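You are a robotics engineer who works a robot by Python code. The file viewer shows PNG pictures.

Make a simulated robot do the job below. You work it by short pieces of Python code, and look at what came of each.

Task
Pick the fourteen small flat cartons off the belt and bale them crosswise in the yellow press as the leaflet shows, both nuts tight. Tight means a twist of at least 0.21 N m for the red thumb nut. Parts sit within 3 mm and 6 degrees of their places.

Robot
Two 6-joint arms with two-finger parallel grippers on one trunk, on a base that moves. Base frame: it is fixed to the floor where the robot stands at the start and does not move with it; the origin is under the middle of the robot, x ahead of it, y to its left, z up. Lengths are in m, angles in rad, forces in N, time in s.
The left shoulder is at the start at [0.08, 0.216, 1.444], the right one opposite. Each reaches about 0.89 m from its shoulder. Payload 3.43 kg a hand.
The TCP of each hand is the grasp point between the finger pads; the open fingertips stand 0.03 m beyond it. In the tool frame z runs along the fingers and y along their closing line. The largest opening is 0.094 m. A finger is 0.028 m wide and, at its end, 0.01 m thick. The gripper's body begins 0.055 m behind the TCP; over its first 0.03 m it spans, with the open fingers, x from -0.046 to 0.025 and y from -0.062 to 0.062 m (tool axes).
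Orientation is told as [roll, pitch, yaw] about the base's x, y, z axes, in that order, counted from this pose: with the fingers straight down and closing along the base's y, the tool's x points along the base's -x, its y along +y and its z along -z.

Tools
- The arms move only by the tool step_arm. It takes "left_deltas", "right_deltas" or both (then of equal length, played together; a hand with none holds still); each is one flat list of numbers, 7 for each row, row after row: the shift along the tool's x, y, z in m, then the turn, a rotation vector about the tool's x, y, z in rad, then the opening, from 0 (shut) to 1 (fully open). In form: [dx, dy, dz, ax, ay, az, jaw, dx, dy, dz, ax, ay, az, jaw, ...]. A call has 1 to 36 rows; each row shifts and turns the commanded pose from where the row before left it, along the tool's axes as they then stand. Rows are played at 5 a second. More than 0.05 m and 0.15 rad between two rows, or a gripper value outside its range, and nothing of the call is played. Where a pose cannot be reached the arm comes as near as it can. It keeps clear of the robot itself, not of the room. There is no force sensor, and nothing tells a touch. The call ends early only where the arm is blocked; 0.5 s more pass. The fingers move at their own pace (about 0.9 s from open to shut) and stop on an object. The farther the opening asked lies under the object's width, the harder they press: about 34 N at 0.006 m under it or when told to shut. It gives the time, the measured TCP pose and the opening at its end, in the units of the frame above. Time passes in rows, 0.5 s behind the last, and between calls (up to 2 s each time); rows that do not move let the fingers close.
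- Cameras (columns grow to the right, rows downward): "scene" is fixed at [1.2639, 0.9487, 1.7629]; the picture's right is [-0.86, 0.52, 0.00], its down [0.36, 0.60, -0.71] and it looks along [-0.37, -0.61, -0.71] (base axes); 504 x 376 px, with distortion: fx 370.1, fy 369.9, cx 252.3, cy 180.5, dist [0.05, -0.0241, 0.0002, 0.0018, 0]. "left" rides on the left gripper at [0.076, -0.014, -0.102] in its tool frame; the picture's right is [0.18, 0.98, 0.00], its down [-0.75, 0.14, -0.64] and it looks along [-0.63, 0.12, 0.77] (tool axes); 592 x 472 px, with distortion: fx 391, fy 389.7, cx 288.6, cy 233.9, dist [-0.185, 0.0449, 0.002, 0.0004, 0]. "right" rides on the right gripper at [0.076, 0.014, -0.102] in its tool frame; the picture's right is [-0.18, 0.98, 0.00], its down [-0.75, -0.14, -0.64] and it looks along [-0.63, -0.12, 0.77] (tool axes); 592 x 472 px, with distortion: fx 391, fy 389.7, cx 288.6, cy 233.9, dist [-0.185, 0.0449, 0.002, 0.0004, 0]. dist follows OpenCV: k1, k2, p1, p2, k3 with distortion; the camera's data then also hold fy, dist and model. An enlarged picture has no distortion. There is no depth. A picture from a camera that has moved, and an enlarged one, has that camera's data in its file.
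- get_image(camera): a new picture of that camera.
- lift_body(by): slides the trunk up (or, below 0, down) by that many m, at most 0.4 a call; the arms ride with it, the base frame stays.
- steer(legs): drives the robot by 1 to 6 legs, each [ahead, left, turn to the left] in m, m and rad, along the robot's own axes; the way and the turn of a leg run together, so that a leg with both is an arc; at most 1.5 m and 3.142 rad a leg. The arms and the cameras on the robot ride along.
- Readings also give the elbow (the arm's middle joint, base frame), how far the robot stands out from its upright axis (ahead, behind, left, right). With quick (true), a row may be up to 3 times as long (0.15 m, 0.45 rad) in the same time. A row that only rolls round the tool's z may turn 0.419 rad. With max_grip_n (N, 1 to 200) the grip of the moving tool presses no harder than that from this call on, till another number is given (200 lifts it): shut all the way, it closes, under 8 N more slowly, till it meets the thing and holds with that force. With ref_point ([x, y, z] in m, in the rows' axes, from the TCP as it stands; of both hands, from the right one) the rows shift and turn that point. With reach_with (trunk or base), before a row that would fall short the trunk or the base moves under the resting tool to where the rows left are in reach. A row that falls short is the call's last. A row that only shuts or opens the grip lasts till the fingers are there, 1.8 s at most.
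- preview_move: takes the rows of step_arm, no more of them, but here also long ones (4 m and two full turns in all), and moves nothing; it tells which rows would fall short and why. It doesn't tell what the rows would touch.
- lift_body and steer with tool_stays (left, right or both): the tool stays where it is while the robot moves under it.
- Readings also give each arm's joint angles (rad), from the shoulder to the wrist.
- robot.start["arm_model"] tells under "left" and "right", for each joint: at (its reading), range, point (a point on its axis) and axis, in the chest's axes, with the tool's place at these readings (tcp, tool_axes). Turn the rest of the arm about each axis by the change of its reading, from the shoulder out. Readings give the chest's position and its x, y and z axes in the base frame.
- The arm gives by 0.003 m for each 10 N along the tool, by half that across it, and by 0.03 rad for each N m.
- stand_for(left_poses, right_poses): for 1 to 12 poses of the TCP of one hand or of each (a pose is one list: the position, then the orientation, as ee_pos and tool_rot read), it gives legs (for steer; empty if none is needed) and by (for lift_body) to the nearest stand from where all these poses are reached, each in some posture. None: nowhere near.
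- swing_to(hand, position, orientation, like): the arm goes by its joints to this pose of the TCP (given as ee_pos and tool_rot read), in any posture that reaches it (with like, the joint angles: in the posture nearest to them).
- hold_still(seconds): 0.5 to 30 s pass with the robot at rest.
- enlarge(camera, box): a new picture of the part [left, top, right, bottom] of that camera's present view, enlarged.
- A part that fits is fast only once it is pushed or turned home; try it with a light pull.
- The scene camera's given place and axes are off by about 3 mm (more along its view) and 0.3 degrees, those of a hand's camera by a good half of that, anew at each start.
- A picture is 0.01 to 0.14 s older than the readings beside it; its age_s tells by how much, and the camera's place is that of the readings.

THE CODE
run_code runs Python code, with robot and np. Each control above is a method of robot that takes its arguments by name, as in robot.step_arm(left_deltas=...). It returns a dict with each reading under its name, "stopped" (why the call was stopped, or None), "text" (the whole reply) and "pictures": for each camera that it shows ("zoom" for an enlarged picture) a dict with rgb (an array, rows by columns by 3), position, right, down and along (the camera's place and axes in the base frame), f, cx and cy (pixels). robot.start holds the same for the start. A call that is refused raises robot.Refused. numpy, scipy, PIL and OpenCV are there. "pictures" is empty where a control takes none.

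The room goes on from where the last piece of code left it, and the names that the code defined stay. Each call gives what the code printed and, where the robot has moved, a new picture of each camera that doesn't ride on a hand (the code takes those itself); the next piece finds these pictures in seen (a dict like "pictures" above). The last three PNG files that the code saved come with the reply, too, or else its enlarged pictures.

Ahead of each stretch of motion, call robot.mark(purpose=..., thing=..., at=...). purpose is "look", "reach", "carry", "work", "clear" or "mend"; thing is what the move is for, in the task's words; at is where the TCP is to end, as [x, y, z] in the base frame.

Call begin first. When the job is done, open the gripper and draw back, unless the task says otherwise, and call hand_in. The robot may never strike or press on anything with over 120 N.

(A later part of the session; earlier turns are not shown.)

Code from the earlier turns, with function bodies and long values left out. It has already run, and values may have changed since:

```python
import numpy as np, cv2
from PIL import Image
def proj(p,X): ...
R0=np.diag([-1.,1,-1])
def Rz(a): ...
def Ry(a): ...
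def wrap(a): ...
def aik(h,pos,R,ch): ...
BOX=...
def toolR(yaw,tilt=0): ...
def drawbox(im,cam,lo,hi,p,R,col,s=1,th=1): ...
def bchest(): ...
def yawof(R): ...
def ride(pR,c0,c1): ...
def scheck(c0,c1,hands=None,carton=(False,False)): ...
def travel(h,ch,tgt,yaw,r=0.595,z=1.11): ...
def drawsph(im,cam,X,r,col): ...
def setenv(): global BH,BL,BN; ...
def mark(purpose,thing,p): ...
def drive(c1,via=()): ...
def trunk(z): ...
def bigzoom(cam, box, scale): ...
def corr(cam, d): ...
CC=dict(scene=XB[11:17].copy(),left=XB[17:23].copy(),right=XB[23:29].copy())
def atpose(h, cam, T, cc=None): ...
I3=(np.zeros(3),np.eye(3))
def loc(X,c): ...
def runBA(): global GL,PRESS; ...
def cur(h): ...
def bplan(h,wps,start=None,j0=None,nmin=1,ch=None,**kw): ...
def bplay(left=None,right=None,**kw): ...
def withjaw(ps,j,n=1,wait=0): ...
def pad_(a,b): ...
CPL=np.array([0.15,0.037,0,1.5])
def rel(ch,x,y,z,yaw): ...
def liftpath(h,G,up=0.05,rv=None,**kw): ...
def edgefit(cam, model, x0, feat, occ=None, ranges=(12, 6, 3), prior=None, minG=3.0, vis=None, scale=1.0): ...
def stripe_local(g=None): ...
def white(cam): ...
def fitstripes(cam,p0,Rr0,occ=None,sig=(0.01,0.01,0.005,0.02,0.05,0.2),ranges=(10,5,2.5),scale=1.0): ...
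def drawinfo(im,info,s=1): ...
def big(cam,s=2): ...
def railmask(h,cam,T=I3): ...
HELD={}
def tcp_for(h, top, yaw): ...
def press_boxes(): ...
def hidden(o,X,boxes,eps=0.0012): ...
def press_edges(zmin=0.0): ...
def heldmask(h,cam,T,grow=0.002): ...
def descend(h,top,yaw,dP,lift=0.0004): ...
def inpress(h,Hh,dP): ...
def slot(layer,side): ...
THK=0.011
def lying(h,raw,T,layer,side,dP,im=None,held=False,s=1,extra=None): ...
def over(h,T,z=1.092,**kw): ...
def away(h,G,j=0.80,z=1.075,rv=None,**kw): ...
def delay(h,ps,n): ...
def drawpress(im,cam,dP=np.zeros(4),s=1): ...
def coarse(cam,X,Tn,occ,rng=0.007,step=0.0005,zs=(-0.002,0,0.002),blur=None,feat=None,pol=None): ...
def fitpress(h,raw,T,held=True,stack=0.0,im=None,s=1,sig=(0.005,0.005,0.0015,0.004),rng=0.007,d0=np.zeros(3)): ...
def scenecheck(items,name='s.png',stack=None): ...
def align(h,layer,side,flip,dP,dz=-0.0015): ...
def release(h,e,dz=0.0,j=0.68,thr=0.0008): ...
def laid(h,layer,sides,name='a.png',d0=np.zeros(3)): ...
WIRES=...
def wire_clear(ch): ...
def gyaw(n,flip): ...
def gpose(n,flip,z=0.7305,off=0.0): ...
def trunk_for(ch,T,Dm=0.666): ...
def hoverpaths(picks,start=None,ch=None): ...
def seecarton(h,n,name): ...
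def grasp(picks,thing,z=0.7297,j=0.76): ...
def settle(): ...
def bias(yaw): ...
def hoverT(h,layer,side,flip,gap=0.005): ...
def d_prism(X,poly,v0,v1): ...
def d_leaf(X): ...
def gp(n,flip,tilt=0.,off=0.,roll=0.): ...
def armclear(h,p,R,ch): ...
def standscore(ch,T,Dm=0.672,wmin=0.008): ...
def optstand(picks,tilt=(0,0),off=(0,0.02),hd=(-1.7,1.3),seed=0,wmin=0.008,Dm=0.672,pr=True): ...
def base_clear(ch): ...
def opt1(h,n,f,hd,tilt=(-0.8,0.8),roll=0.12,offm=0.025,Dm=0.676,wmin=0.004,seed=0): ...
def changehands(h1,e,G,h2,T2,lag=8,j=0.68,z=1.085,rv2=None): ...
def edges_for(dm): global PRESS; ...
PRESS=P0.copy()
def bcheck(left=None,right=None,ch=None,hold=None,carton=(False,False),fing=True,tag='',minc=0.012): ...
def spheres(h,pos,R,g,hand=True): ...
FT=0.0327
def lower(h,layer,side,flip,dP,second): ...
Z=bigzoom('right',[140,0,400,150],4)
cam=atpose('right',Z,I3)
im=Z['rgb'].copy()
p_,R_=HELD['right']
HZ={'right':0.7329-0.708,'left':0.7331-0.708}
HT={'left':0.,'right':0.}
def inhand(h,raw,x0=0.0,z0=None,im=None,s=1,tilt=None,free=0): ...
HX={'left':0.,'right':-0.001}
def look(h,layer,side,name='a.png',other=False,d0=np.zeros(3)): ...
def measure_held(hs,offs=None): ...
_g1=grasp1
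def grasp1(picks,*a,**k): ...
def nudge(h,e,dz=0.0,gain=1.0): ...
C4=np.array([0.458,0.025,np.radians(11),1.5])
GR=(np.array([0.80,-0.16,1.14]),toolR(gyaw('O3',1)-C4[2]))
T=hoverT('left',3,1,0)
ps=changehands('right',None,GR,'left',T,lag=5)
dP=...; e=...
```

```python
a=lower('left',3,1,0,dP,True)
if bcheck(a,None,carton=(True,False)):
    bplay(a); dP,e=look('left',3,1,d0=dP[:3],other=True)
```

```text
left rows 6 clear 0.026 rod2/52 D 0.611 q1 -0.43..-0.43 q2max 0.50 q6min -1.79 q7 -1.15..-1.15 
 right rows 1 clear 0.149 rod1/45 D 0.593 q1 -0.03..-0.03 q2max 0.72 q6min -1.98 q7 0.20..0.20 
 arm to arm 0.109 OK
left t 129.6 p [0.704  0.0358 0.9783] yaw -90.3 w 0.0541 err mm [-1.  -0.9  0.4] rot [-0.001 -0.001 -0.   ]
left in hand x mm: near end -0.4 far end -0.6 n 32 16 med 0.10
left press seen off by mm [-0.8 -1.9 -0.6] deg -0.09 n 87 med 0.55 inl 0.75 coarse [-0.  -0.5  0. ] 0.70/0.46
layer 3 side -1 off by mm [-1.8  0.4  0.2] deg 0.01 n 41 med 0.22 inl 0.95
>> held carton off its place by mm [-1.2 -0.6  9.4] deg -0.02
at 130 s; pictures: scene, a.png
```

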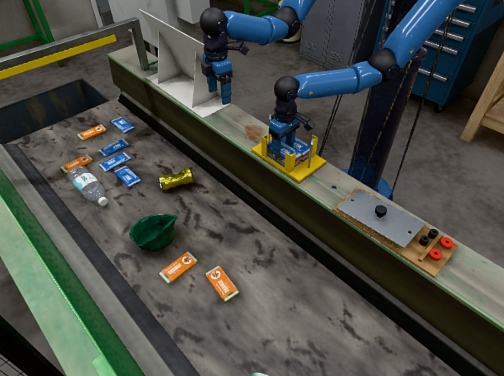

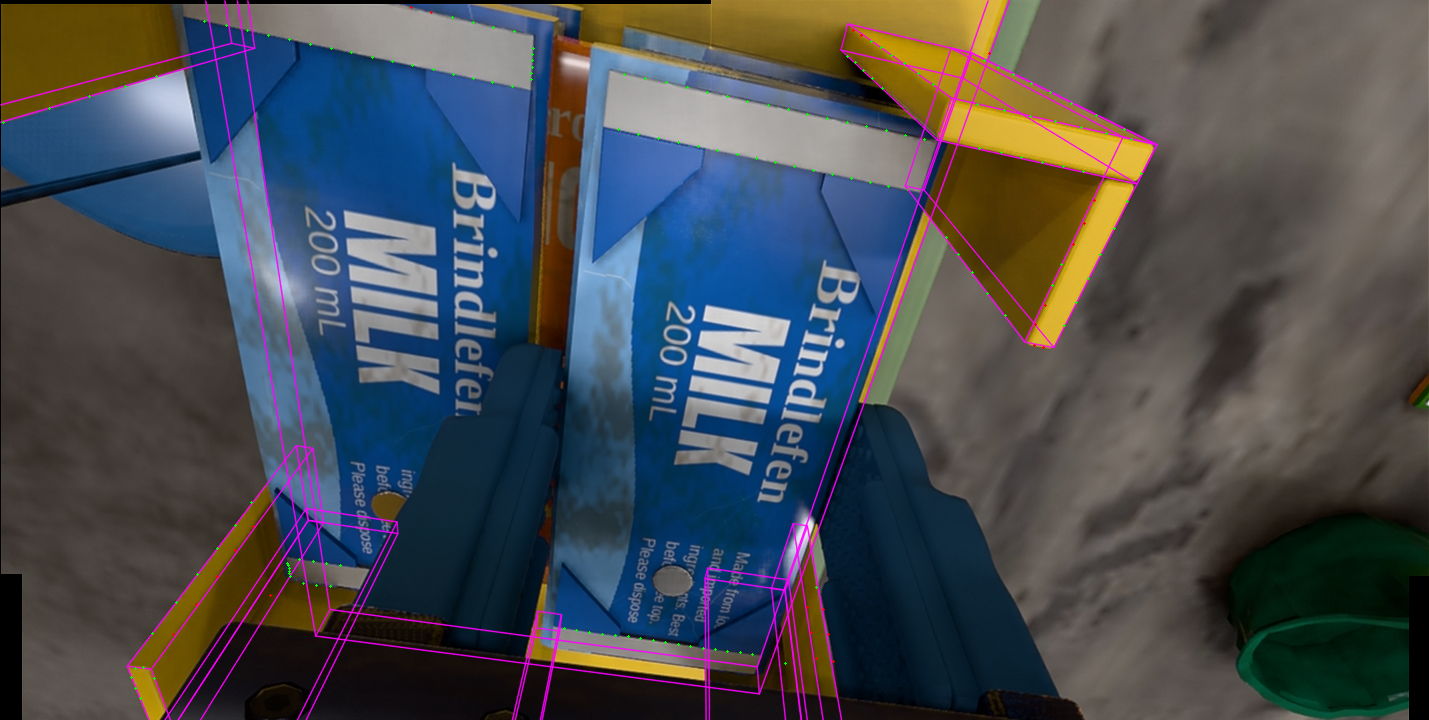

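```python
def slot(layer,side):
    yaw=PRESS[3]; off=np.array([side*0.0305,0,0]) if layer%2 else np.array([0,side*0.0305,0])
    return np.r_[PRESS[:2],PRESS[2]+THK*layer]+Rz(yaw)@off, yaw+(-np.pi/2 if layer%2 else 0)
e[0]-=0.0003
bplay(release('left',e*0.85))
laid('left',3,(-1,1),d0=dP[:3])
```

```text
left t 130.7 p [0.7058 0.037  0.9778] yaw -90.4 w 0.0641 err mm [ 0.8  0.8 -0.5] rot [ 0.001  0.001 -0.   ]
left press seen off by mm [-0.4 -1.5 -0.8] deg -0.10 n 99 med 0.41 inl 0.74 coarse [0.5 0.5 0. ] 0.65/0.40
layer 3 side -1 off by mm [-1.3  0.5  0.9] deg 0.12 n 33 med 0.15 inl 0.94
layer 3 side 1 off by mm [-0.3 -0.1 -0.7] deg -0.02 n 88 med 0.17 inl 0.84
at 131 s; pictures: scene, a.png
```

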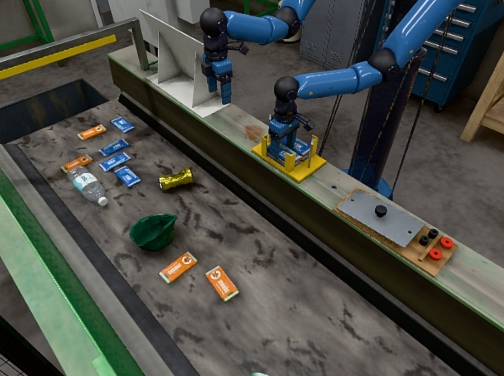

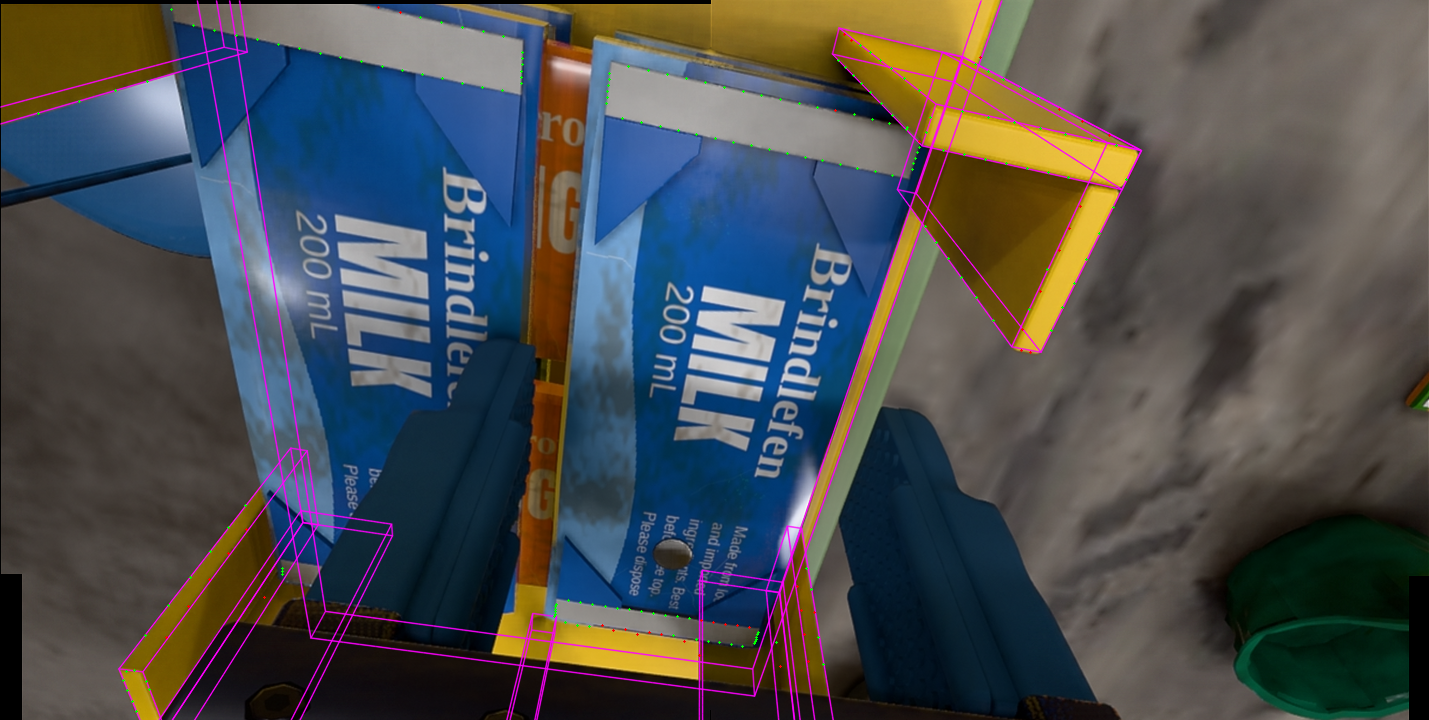

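```python
picks=dict(left=('O1',0,0.0),right=('O3',1,0.005)); c0=bchest()
for st in [(0.458,0.025,11),(0.458,0.04,11),(0.46,0.05,14),(0.458,0.025,14),(0.458,0.01,8)]:
    C4=np.array([st[0],st[1],np.radians(st[2]),1.5]); c1=C4.copy(); T_={h:gpose(n,f,off=of,z=0.732) for h,(n,f,of) in picks.items()}; c1[3]=trunk_for(C4,T_,0.671)
    print(st,'z %.3f'%c1[3],'wire %.3f'%wire_clear(C4),[(h,round(armclear(h,*T_[h],c1)[0],3),armclear(h,*T_[h],c1)[1],round(armclear(h,T_[h][0]+[0,0,0.05],T_[h][1],c1)[0],3)) for h in T_])
C4=np.array([0.458,0.025,np.radians(11),1.5]); c1=C4.copy(); c1[3]=trunk_for(C4,T_,0.671)
GLf=ride(travel('left',C4,(1.096,0.20),gyaw('O1',0),r=0.625,z=1.14),C4,c0); GR=ride(travel('right',C4,(1.16,-0.01),gyaw('O3',1),r=0.625,z=1.14),C4,c0); print(GLf[0],GR[0])
a=away('left',GLf,z=1.085); b=delay('right',bplan('right',[dict(p=GR[0],R=GR[1],v=0.025)]),max(0,len(a)-6))
ok=bcheck(a,b); o=scheck(c0,C4,dict(left=GLf,right=GR)); o=scheck(C4,c1,o); hp=hoverpaths(picks,o,c1); bcheck(hp['left'],hp['right'],ch=c1)
```

```text
(0.458, 0.025, 11) z 1.217 wire 0.019 [('left', np.float64(0.039), 'rod2', np.float64(0.037)), ('right', np.float64(0.047), 'rod1', np.float64(0.043))]
(0.458, 0.04, 11) z 1.212 wire 0.019 [('left', np.float64(0.047), 'rod2', np.float64(0.041)), ('right', np.float64(0.033), 'rod1', np.float64(0.03))]
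(0.46, 0.05, 14) z 1.183 wire 0.017 [('left', np.float64(0.037), 'tray', np.float64(0.03)), ('right', np.float64(0.009), 'rod1', np.float64(0.01))]
(0.458, 0.025, 14) z 1.190 wire 0.019 [('left', np.float64(0.035), 'rod2', np.float64(0.034)), ('right', np.float64(0.027), 'rod1', np.float64(0.027))]
(0.458, 0.01, 8) z 1.181 wire 0.016 [('left', np.float64(-0.004), 'ledge', np.float64(0.0)), ('right', np.float64(0.042), 'rod1', np.float64(0.04))]
[0.8308 0.0806 1.1393] [ 0.852  -0.1302  1.1393]
 left rows 9 clear 0.043 rod2/28 D 0.644 q1 -0.42..-0.28 q2max 0.90 q6min -1.95 q7 -1.62..-1.15 
 right rows 7 clear 0.149 rod1/45 D 0.644 q1 -0.08..-0.03 q2max 0.90 q6min -1.98 q7 0.20..0.25 
 arm to arm 0.102 OK
ride left clear 0.128 press/42 ends [1.118 0.198 1.14 ] yaw -98
ride right clear 0.171 press/45 ends [ 1.18  -0.005  1.14 ] yaw 1
ride leg [ 0.306 -0.043  0.196] base clear 0.276
ride left clear 0.059 rod2/9 ends [1.118 0.198 0.857] yaw -98
ride right clear 0.035 pot/42 ends [ 1.18  -0.005  0.857] yaw 1
ride leg [0. 0. 0.] base clear 0.276
 left rows 4 clear 0.040 rod2/9 D 0.652 q1 -0.33..-0.29 q2max 0.89 q6min -1.79 q7 -1.61..-1.56 
 right rows 4 clear 0.001 pot/42 D 0.643 q1 -0.12..-0.08 q2max 0.88 q6min -1.80 q7 0.25..0.29 
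 arm to arm 0.063 NOT OK
at 131 s; pictures: none, as the robot has not moved
```

```python
BOX['pot']=([1.06,-0.20,0.7],[1.23,-0.07,0.79]); setenv()
if ok and bcheck(hp['left'],hp['right'],ch=c1):
    mark('reach','orange cartons',gpose('O1',0)[0]); bplay(a,b); drive(C4)
    c1=bchest(); c1[3]=trunk_for(c1,T_,0.670); o=scheck(bchest(),c1); hp=hoverpaths(picks,o,c1)
    ok=bcheck(hp['left'],hp['right'],ch=c1) and bcheck([(*T_['left'],0.76)],[(*T_['right'],0.76)],ch=c1)
    if ok:
        trunk(c1[3]); hp=hoverpaths(picks); bplay(hp['left'],hp['right']); seecarton('left','O1','a.png'); seecarton('right','O3','c.png')
        ZC2=bigzoom('scene',[215,0,440,170],4); Image.fromarray((255*(ZC2['rgb']/255.)**0.6).astype(np.uint8)).save('b.png'); CHC2=bchest()
```

```text
left rows 4 clear 0.040 rod2/9 D 0.652 q1 -0.33..-0.29 q2max 0.89 q6min -1.79 q7 -1.61..-1.56 
 right rows 4 clear 0.019 pot/42 D 0.643 q1 -0.12..-0.08 q2max 0.88 q6min -1.80 q7 0.25..0.29 
 arm to arm 0.063 OK
left t 133.0 p [0.8297 0.0812 1.14  ] yaw -108.8 w 0.0751 err mm [-1.1  0.6  0.7] rot [ 0.003 -0.002  0.002]
right t 133.0 p [ 0.8511 -0.1296  1.1401] yaw -10.0 w 0.0752 err mm [-1.   0.7  0.8] rot [ 0.    -0.005 -0.   ]
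drove to [0.4575 0.0246 0.1873 1.4984] aim [0.458 0.025 0.192 1.5  ] dt 4.4 stands out [0.75, 0.378, 0.37, 0.348]
ride left clear 0.055 rod2/9 ends [1.115 0.195 0.856] yaw -98
ride right clear 0.037 pot/42 ends [ 1.176 -0.007  0.855] yaw 1
ride leg [0. 0. 0.] base clear 0.276
 left rows 4 clear 0.039 rod2/9 D 0.651 q1 -0.33..-0.29 q2max 0.88 q6min -1.81 q7 -1.61..-1.56 
 right rows 4 clear 0.017 pot/42 D 0.643 q1 -0.13..-0.09 q2max 0.87 q6min -1.81 q7 0.26..0.29 
 arm to arm 0.063 OK
 left rows 1 clear 0.038 rod2/9 D 0.669 q1 -0.34..-0.34 q2max 0.85 q6min -1.48 q7 -1.55..-1.55 
 right rows 1 clear 0.028 pot/42 D 0.670 q1 -0.12..-0.12 q2max 0.85 q6min -1.48 q7 0.29..0.29 
 arm to arm 0.060 OK
trunk [0.457  0.0247 0.1874 1.2145] dt 3.8
left t 142.5 p [1.0988 0.1645 0.7802] yaw -97.9 w 0.0751 err mm [ 0.3 -1.   0.2] rot [ 0.003 -0.004 -0.003]
right t 142.5 p [1.1441 0.013  0.7787] yaw 1.4 w 0.0752 err mm [-2.8 -0.3 -1.3] rot [-0.001 -0.004  0.002]
left O1 [1.0951 0.154  0.7073] moved mm [-2.  -1.7] deg -0.2 n 88 med 0.24 inl 0.99 0.79/0.58
right O3 [1.1614 0.0134 0.707 ] moved mm [-0.5 -0.3] deg -0.3 n 85 med 0.21 inl 0.92 0.76/0.55
at 142 s; pictures: scene, a.png, c.png, b.png
```

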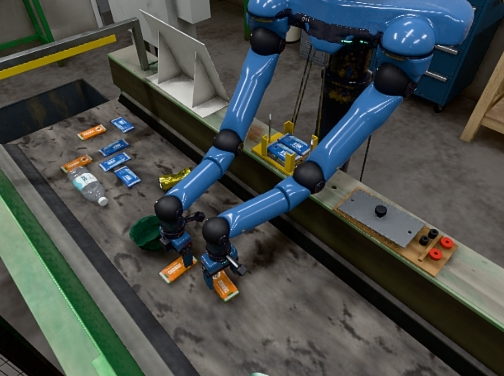

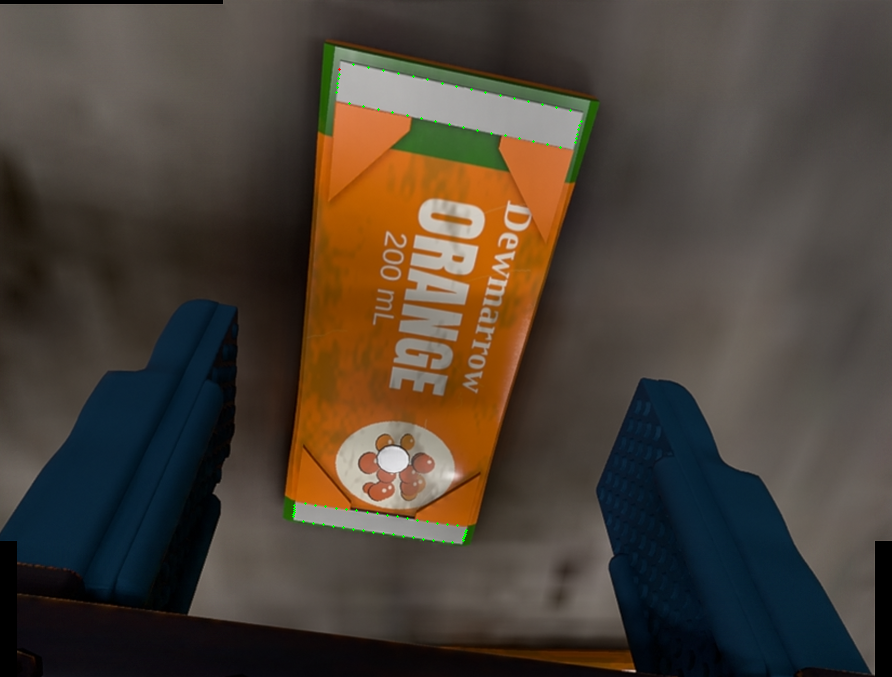

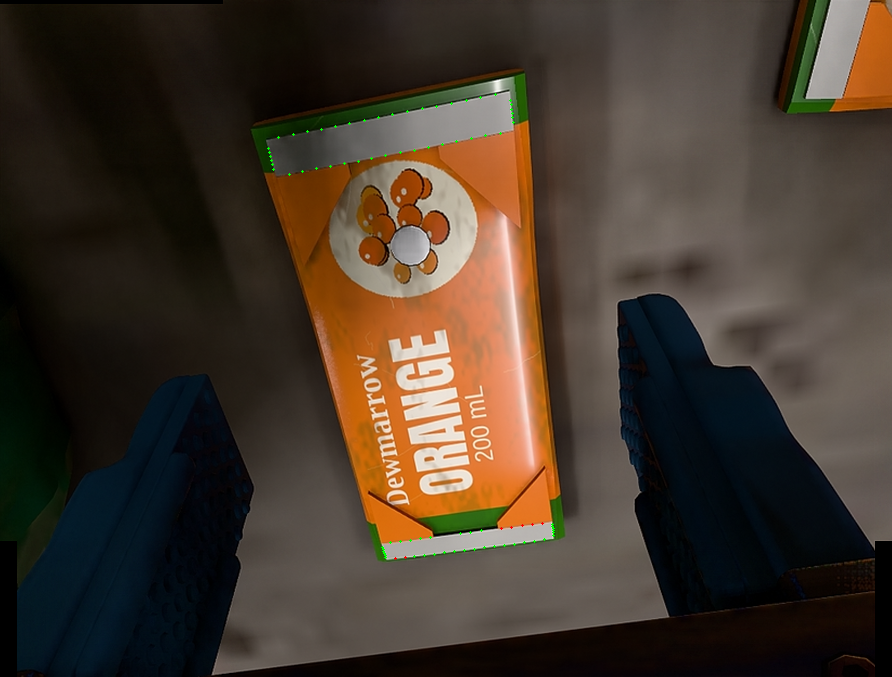

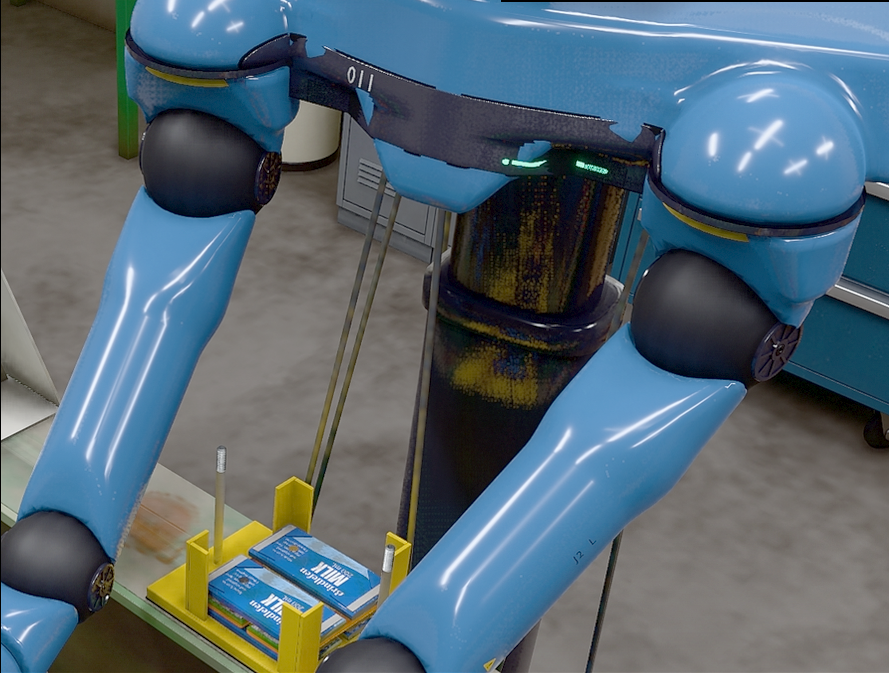

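```python
cm=corr(ZC2,CC['scene']); im=cv2.resize((255*(ZC2['rgb']/255.)**0.6).astype(np.uint8),None,fx=1.6,fy=1.6,interpolation=cv2.INTER_CUBIC); cm2=dict(cm,f=cm['f']*1.6,cx=(cm['cx']+.5)*1.6-.5,cy=(cm['cy']+.5)*1.6-.5)
for h in('left','right'):
    p,R=cur(h); q,g=aik(h,p,R,CHC2)
    drawsph(im,cm2,g['S'],0.05,(255,0,0)); drawsph(im,cm2,g['S']+[0,0,0.10],0.062,(255,0,0)); drawsph(im,cm2,g['E'],0.05,(255,0,0))
    for t in(0.25,0.4,0.55,0.7,0.85): drawsph(im,cm2,g['S']+t*(g['E']-g['S']),0.05,(255,255,0))
drawbox(im,cm2,[-0.2,-0.2,0.05],[0.12,0.2,0.15],np.array([CHC2[0],CHC2[1],CHC2[3]]),Rz(CHC2[2]),(0,255,0))
for a_,b_ in WIRES:
    for zt,col in((1.4,(255,0,255)),(1.4-1.444+CHC2[3],(0,255,255))):
        X=np.array([a_,(*b_[:2],zt)])@Rz(CHC2[2]).T+[CHC2[0],CHC2[1],0]; cv2.polylines(im,[proj(cm2,X).astype(np.int32)],False,col,1,cv2.LINE_AA)
Image.fromarray(im).save('b.png')
if grasp1(picks,'orange cartons',dict(left=0.7335,right=0.7315)): measure_held(['left','right'],dict(right=0.005))
```

```text
left rows 6 clear 0.036 rod2/9 D 0.668 q1 -0.35..-0.34 q2max 0.84 q6min -1.63 q7 -1.56..-1.55 
 right rows 6 clear 0.026 pot/42 D 0.670 q1 -0.13..-0.12 q2max 0.85 q6min -1.66 q7 0.29..0.29 
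 arm to arm 0.060 OK
left t 145.7 p [1.0959 0.1553 0.7324] yaw -97.9 w 0.0541 err mm [ 0.8  1.3 -1.1] rot [0.    0.005 0.001]
right t 145.7 p [1.1573 0.0136 0.7318] yaw 0.9 w 0.0541 err mm [0.9 0.2 0.3] rot [-0.002  0.002 -0.001]
left in hand x mm: near end -0.7 far end -0.5 n 32 16 med 0.13
right in hand x mm: near end -4.0 far end -3.6 n 32 13 med 0.07
at 146 s; pictures: scene, b.png, h.png
```

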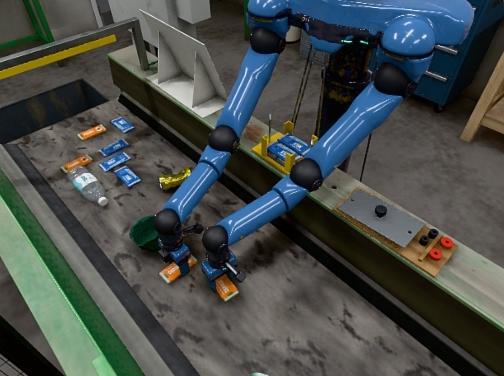

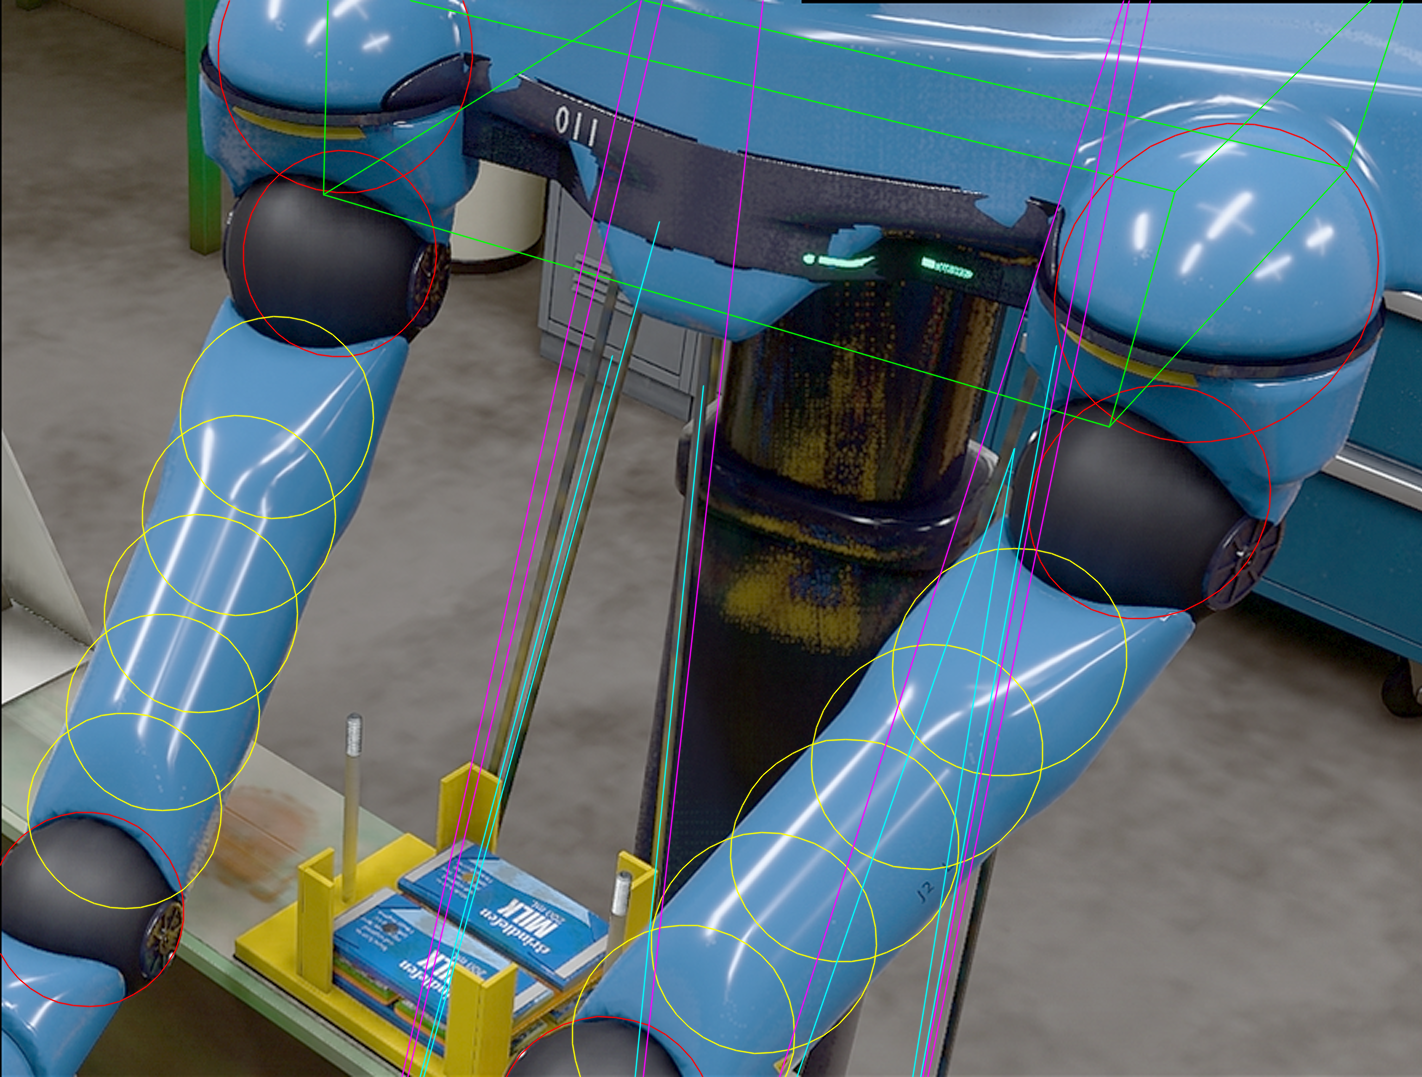

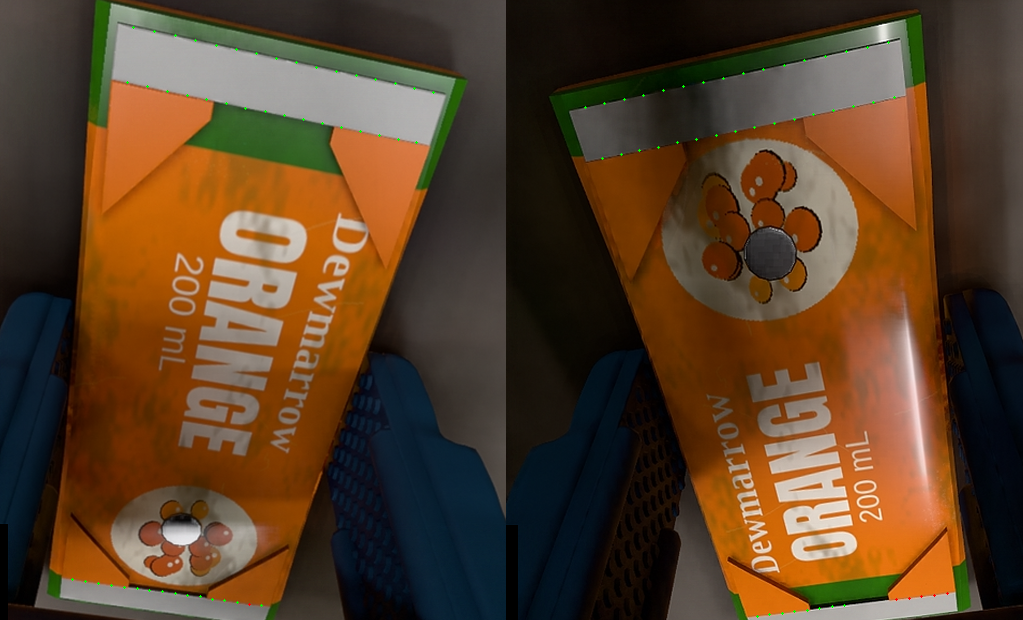

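```python
def wire_clear(ch):
    m=9; zt=ch[3]-0.044
    for a_,b_ in WIRES:
        a_=np.array(a_); b_=np.array([*b_[:2],zt])
        for z,lim in((0.82,0.595),(0.9,0.595),(0.45,0.66)):
            X=a_+(b_-a_)*(z-0.28)/(zt-0.28); m=min(m,lim-(ch[0]+(Rz(ch[2])@X)[0])-0.004)
    return m
c0=bchest(); cu=c0.copy(); cu[3]=1.5
GR=rel(c0,0.695,-0.16,0.865,np.radians(85)); GLf=rel(c0,0.70,0.26,0.865,0)
a=liftpath('left',GLf,up=0.05); b=liftpath('right',GR,up=0.11)
ok=bcheck(a,b,carton=(True,True)); o=scheck(c0,cu,dict(left=GLf,right=GR),carton=(True,True)); o=scheck(cu,CPL,o,carton=(True,True))
if ok:
    T=hoverT('right',4,-1,1); mark('carry','orange cartons',T[0])
    bplay(a,b); trunk(1.5); drive(CPL); settle()
    b=over('right',T)
    if bcheck(None,b,carton=(True,True)):
        bplay(None,b); dP,e=look('right',4,-1)
```

```text
left rows 18 clear 0.008 tray/12 D 0.665 q1 -0.35..0.07 q2max 0.90 q6min -1.85 q7 -1.56..-0.07 
 right rows 18 clear 0.032 pot/52 D 0.667 q1 -0.12..-0.09 q2max 0.88 q6min -1.87 q7 -1.39..0.29 
 arm to arm 0.050 NOT OK
ride left clear 0.038 tray/12 ends [1.096 0.411 1.15 ] yaw 11
ride right clear 0.039 pot/53 ends [ 1.169 -0.003  1.15 ] yaw 96
ride leg [0. 0. 0.] base clear 0.276
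ride left clear 0.185 tray/53 ends [0.85  0.297 1.15 ] yaw 0
ride right clear 0.154 press/49 ends [ 0.845 -0.123  1.15 ] yaw 85
ride leg [-0.305  0.041 -0.187] base clear 0.276
at 146 s; pictures: none, as the robot has not moved
```

```python
GLf=rel(c0,0.71,0.15,0.865,0); p,R=cur('left')
a=bplan('left',[dict(p=p+[0.02,0.005,0.06],v=0.03,b=0.03),dict(p=GLf[0],R=GLf[1])])
ok=bcheck(a,b if 0 else liftpath('right',GR,up=0.11),carton=(True,True)); b=liftpath('right',GR,up=0.11); o=scheck(c0,cu,dict(left=GLf,right=GR),carton=(True,True)); o=scheck(cu,CPL,o,carton=(True,True))
if ok:
    T=hoverT('right',4,-1,1); mark('carry','orange cartons',T[0])
    bplay(a,b); trunk(1.5); drive(CPL); settle()
    b=over('right',T)
    if bcheck(None,b,carton=(True,True)):
        bplay(None,b); dP,e=look('right',4,-1)
```

```text
left rows 19 clear 0.039 rod2/9 D 0.668 q1 -0.34..-0.10 q2max 0.95 q6min -1.80 q7 -1.56..0.10 
 right rows 18 clear 0.032 pot/52 D 0.667 q1 -0.12..-0.09 q2max 0.88 q6min -1.87 q7 -1.39..0.29 
 arm to arm 0.051 OK
ride left clear 0.060 tray/12 ends [1.126 0.304 1.15 ] yaw 11
ride right clear 0.039 pot/53 ends [ 1.169 -0.003  1.15 ] yaw 96
ride leg [0. 0. 0.] base clear 0.276
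ride left clear 0.148 rod2/52 ends [0.86  0.187 1.15 ] yaw 0
ride right clear 0.154 press/49 ends [ 0.845 -0.123  1.15 ] yaw 85
ride leg [-0.305  0.041 -0.187] base clear 0.276
left t 149.7 p [1.1244 0.3036 0.8646] yaw 10.8 w 0.0541 err mm [-2.  -0.7 -0.4] rot [-0.006  0.001  0.001]
right t 149.7 p [ 1.1707 -0.0042  0.8656] yaw 95.7 w 0.0544 err mm [ 1.3 -1.1  0.6] rot [ 0.002  0.001 -0.001]
trunk [0.4572 0.0252 0.1874 1.4993] dt 4.2
drove to [0.1522 0.0359 0.0008 1.4993] aim [0.15  0.037 0.    1.5  ] dt 2.3 stands out [0.759, 0.393, 0.369, 0.349]
 left rows 1 clear 0.144 rod2/52 D 0.650 q1 -0.10..-0.10 q2max 0.95 q6min -1.81 q7 0.10..0.10 
 right rows 18 clear 0.029 rod1/51 D 0.633 q1 -0.39..-0.09 q2max 0.87 q6min -1.98 q7 -2.75..-1.43 
 arm to arm 0.116 OK
right t 160.8 p [0.6786 0.0067 1.0263] yaw 179.6 w 0.0544 err mm [-0.1 -0.8 -0.4] rot [-0.002  0.006 -0.002]
right in hand x mm: near end -4.0 far end -3.6 n 32 16 med 0.19
right press seen off by mm [-2.7  0.4 -0.7] deg 0.01 n 111 med 0.34 inl 0.88 coarse [-2.5  0.5  0. ] 0.73/0.56
>> held carton off its place by mm [ 1.4 -1.2 47.8] deg -0.13
at 161 s; pictures: scene, a.png
```

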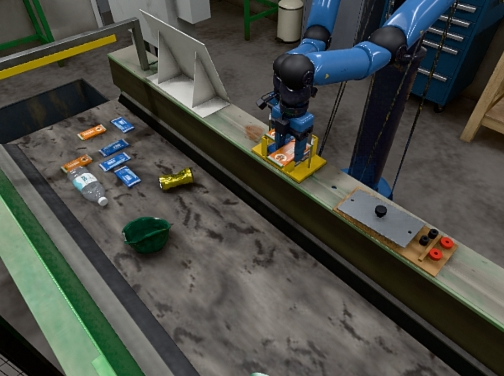

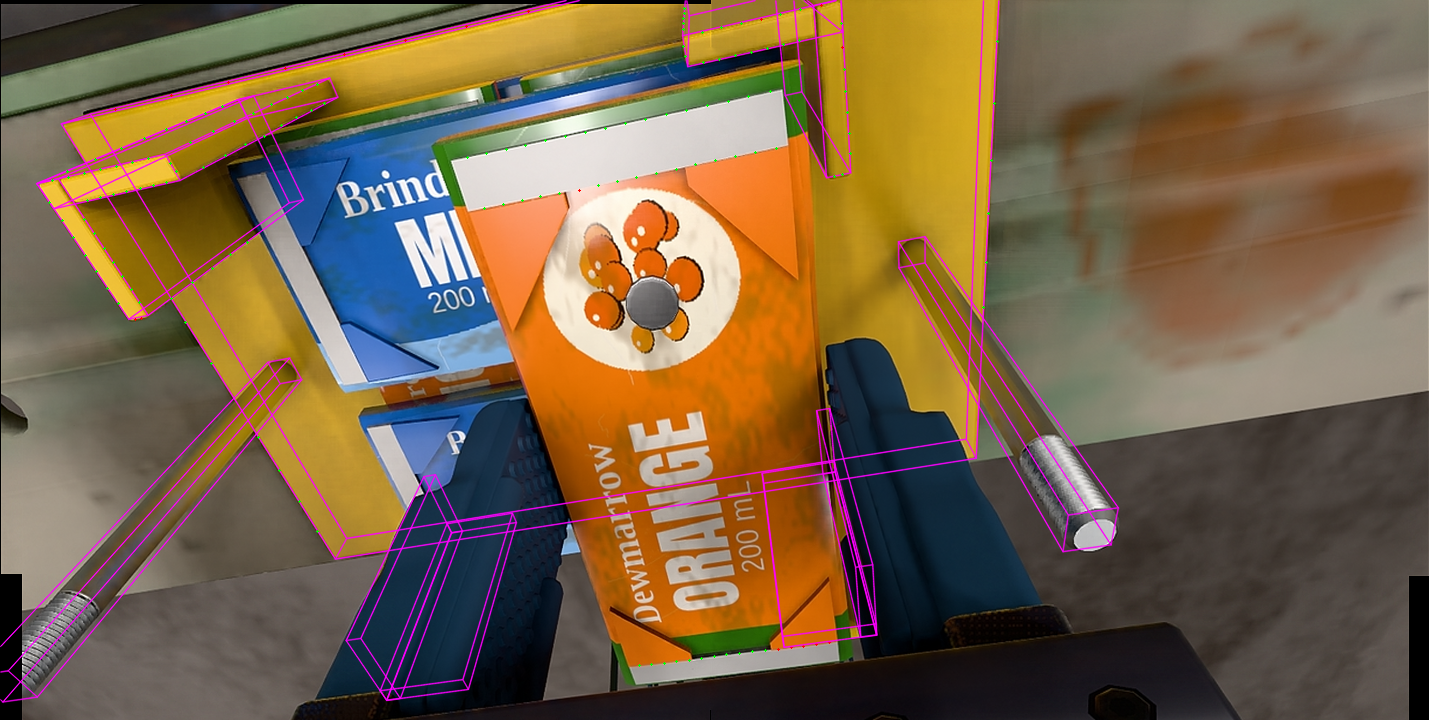

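```python
def lower(h,layer,side,flip,dP,second):
    pn,Rn=align(h,layer,side,flip,dP); top,yw=slot(layer,side); p,R=cur(h); pn=p+0.85*(pn-p)
    z=top[2]+((0.0008+FT) if second else (0.0012-(Rn@HELD[h][0])[2]))
    Rn=R if abs(wrap(yawof(Rn)-yawof(R)))<0.008 else Rn; p1=np.r_[pn[:2],p[2]-0.0015]
    w=[]
    if p[2]-z>0.024: w+=[dict(p=[*pn[:2],p[2]-0.010],v=0.005,b=0),dict(p=[*pn[:2],z+0.006],v=0.02,b=0)]
    w+=[dict(p=[*pn[:2],z],v=0.005)]
    return [(p1,Rn,0.0)]+bplan(h,w,start=(p1,Rn))
b=lower('right',4,-1,1,dP,False)
if bcheck(None,b,carton=(True,True)):
    bplay(None,b); dP,e=look('right',4,-1,d0=dP[:3])
```

```text
left rows 1 clear 0.144 rod2/52 D 0.650 q1 -0.10..-0.10 q2max 0.95 q6min -1.81 q7 0.10..0.10 
 right rows 7 clear 0.015 rod1/34 D 0.581 q1 -0.39..-0.39 q2max 0.40 q6min -1.85 q7 -2.74..-2.74 
 arm to arm 0.131 OK
right t 162.5 p [0.6793 0.0089 0.9806] yaw 179.6 w 0.0544 err mm [1.9 1.1 0.3] rot [ 0.    -0.     0.001]
right in hand x mm: near end -4.0 far end -3.6 n 26 16 med 0.14
right press seen off by mm [-2.2  0.2 -0.8] deg 0.01 n 85 med 0.53 inl 0.80 coarse [ 0.5 -0.   0. ] 0.62/0.46
>> held carton off its place by mm [1.6 1.2 2.2] deg -0.09
at 163 s; pictures: scene, a.png
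```

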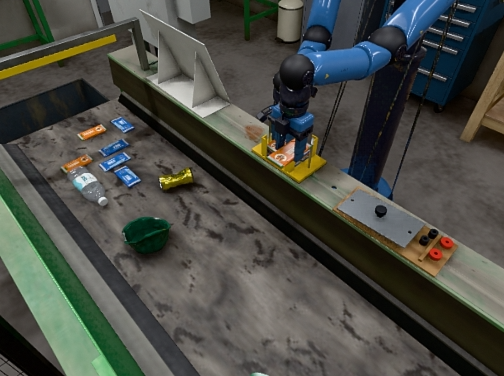

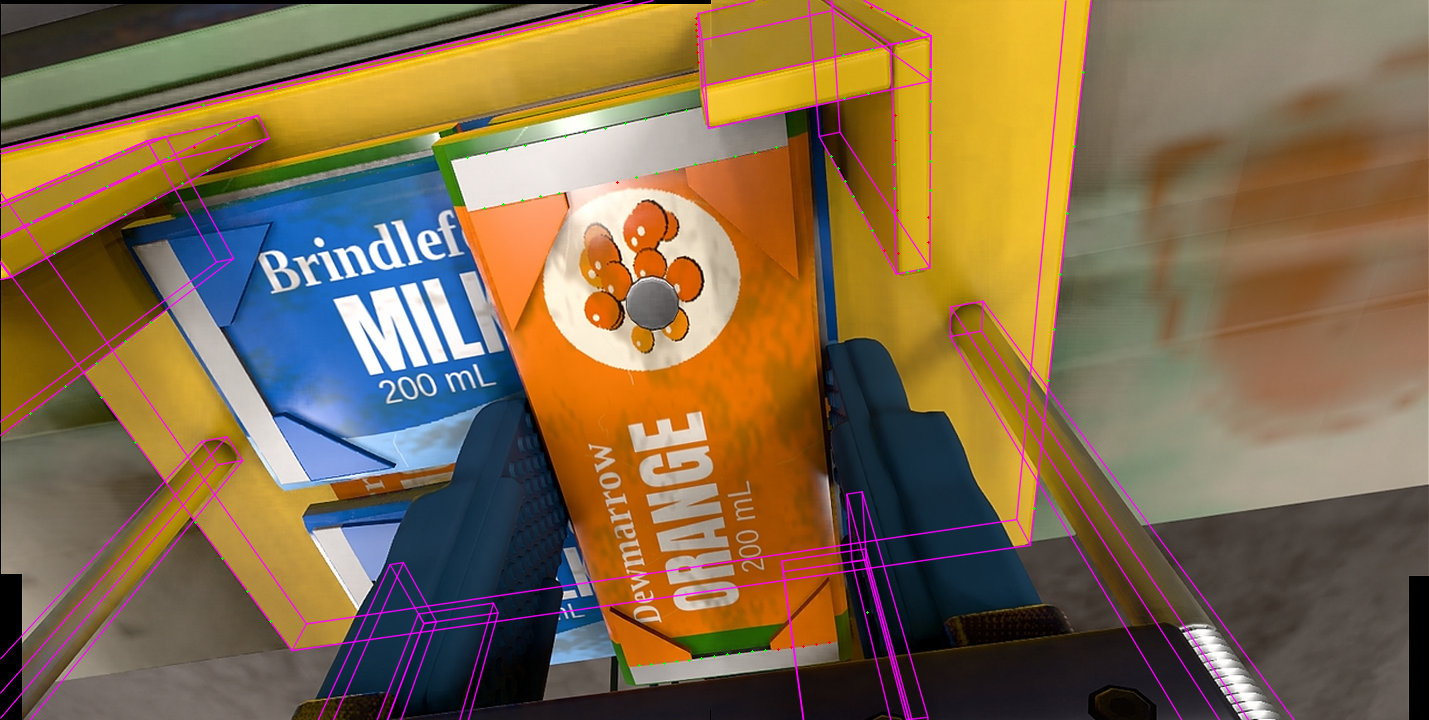

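```python
nudge('right',e,dz=0.0,gain=0.6); dP,e=look('right',4,-1,d0=dP[:3])
def standscore(ch,T,Dm=0.672,wmin=0.008):
    hi=np.r_[ch[:3],1.5]
    m=[(wire_clear(hi)-wmin)*4+0.06,base_clear(ch)*2+0.03]
    for h,(p,R) in T.items():
        for dz in(0,0.05):
            d,nm,i,q,g=armclear(h,p+[0,0,dz],R,ch); m+=[d,(Dm-g['D'])*10+0.06,(1.8-abs(q[0]))*0.3+0.06]
    return min(m)
xB5=optstand(dict(right=('B5',1)),hd=(0.1,0.6),off=(0,0),wmin=0.010,Dm=0.668)
xB6=optstand(dict(right=('B6',1)),hd=(0.1,0.8),off=(0,0.005),wmin=0.010,Dm=0.668)
```

```text
right t 163.1 p [0.6778 0.0076 0.9803] yaw 179.6 w 0.0544 err mm [-0.6 -0.6 -0.3] rot [ 0.001 -0.002 -0.001]
right in hand x mm: near end -4.0 far end -3.6 n 26 16 med 0.16
right press seen off by mm [-2.4  0.4 -0.9] deg -0.03 n 86 med 0.45 inl 0.78 coarse [-0. -0.  0.] 0.66/0.47
>> held carton off its place by mm [ 0.3 -0.3  2. ] deg -0.12
{'right': ('B5', 1)} score 0.078 stand [0.432 0.007] hd 34 z 1.284 tilt/off [0. 0.] wire 0.031 base 0.317 [('right', np.float64(0.079), 'leaflet', 8, np.float64(0.666))]
{'right': ('B6', 1)} score 0.060 stand [ 0.427 -0.046] hd 45 z 1.191 tilt/off [0.    0.001] wire 0.035 base 0.289 [('right', np.float64(0.06), 'leaflet', 7, np.float64(0.668))]
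at 163 s; pictures: scene, a.png
```

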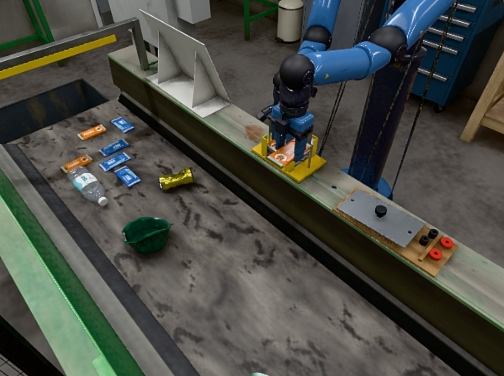

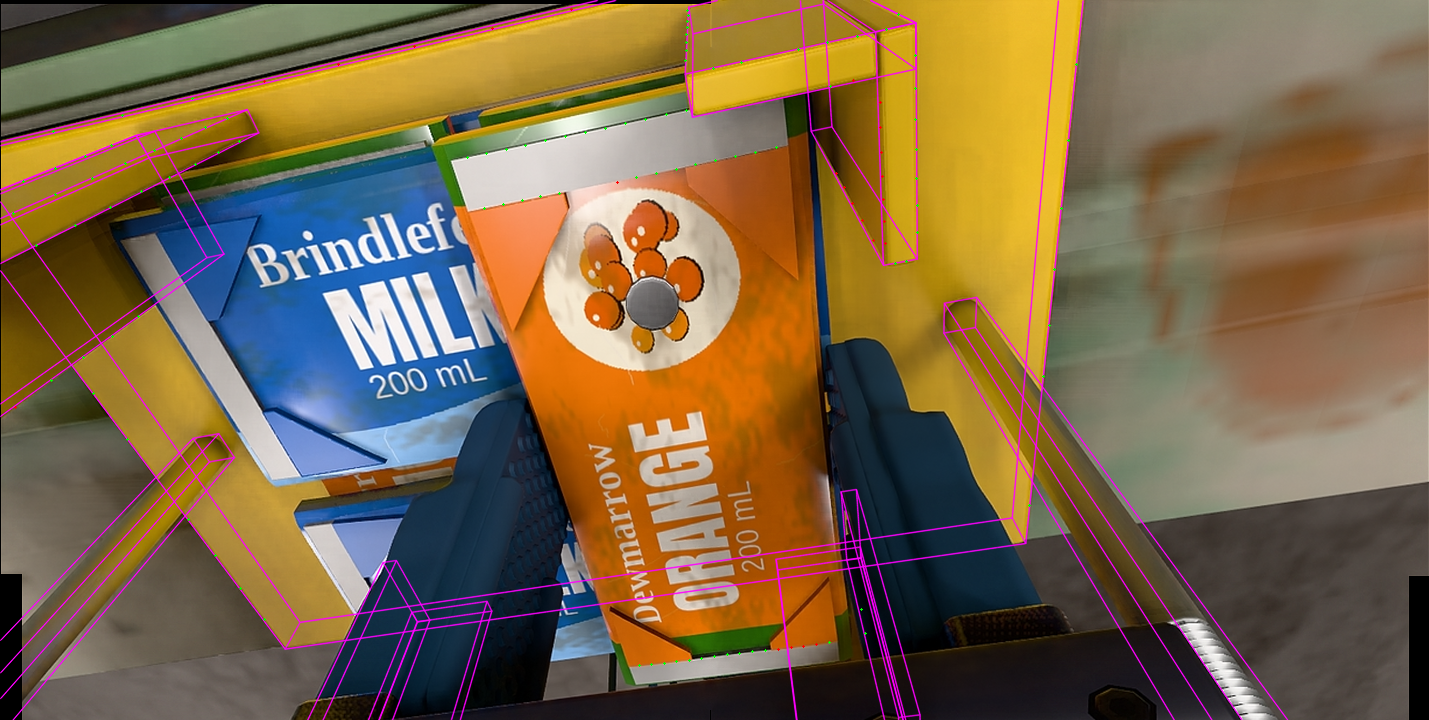

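```python
GR=(np.array([0.825,-0.27,1.14]),toolR(np.radians(90-30)))
T=hoverT('left',4,1,0)
ps=changehands('right',None,GR,'left',T,lag=11)
if bcheck(ps['left'],ps['right'],carton=(True,False)):
    mark('carry','orange carton',T[0]); bplay(ps['left'],ps['right']); dP,e=look('left',4,1,other=True)
    if max(abs(e[:2]))<0.0028:
        a=lower('left',4,1,0,dP,True)
        if bcheck(a,None,carton=(True,False)):
            bplay(a); dP,e=look('left',4,1,d0=dP[:3],other=True,name='b.png')
```

```text
left rows 23 clear 0.025 rod2/51 D 0.649 q1 -0.39..-0.10 q2max 0.95 q6min -1.98 q7 0.10..0.38 
 right rows 23 clear 0.007 rod1/45 D 0.625 q1 -0.39..0.15 q2max 0.83 q6min -1.98 q7 -2.74..-1.20 
 arm to arm 0.122 OK
left t 168.6 p [0.6767 0.0667 1.0267] yaw -0.5 w 0.0541 err mm [ 0.2 -1.4 -0.5] rot [-0.003  0.001 -0.003]
right t 168.6 p [ 0.8248 -0.27    1.1396] yaw 60.2 w 0.0751 err mm [-0.2 -0.  -0.4] rot [0.003 0.001 0.004]
left in hand x mm: near end -0.7 far end -0.5 n 32 16 med 0.37
left press seen off by mm [ 0.4 -0.3 -0.5] deg -0.08 n 123 med 0.44 inl 0.82 coarse [ 0.5 -0.   0. ] 0.69/0.50
layer 4 side -1 off by mm [-0.1  0.8  0.1] deg 0.08 n 30 med 0.20 inl 0.90
>> held carton off its place by mm [ 0.9 -1.2 47.4] deg -0.15
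 left rows 6 clear 0.015 rod2/40 D 0.574 q1 -0.39..-0.39 q2max 0.39 q6min -1.85 q7 0.38..0.38 
 right rows 1 clear 0.073 leaflet/28 D 0.625 q1 0.15..0.15 q2max 0.83 q6min -1.89 q7 -1.20..-1.20 
 arm to arm 0.235 OK
left t 170.1 p [0.6756 0.0685 0.9887] yaw -0.4 w 0.0541 err mm [-0.4  0.8 -0.2] rot [ 0.001 -0.     0.001]
left in hand x mm: near end -0.8 far end -0.5 n 32 16 med 0.43
left press seen off by mm [-0.3  0.4 -0.8] deg -0.08 n 98 med 0.43 inl 0.73 coarse [-0.5  0.5  0. ] 0.64/0.43
layer 4 side -1 off by mm [-0.2  1.1  0.5] deg -0.01 n 43 med 0.20 inl 0.95
>> held carton off its place by mm [ 0.4 -0.   9.7] deg -0.12
at 170 s; pictures: scene, a.png, b.png
```

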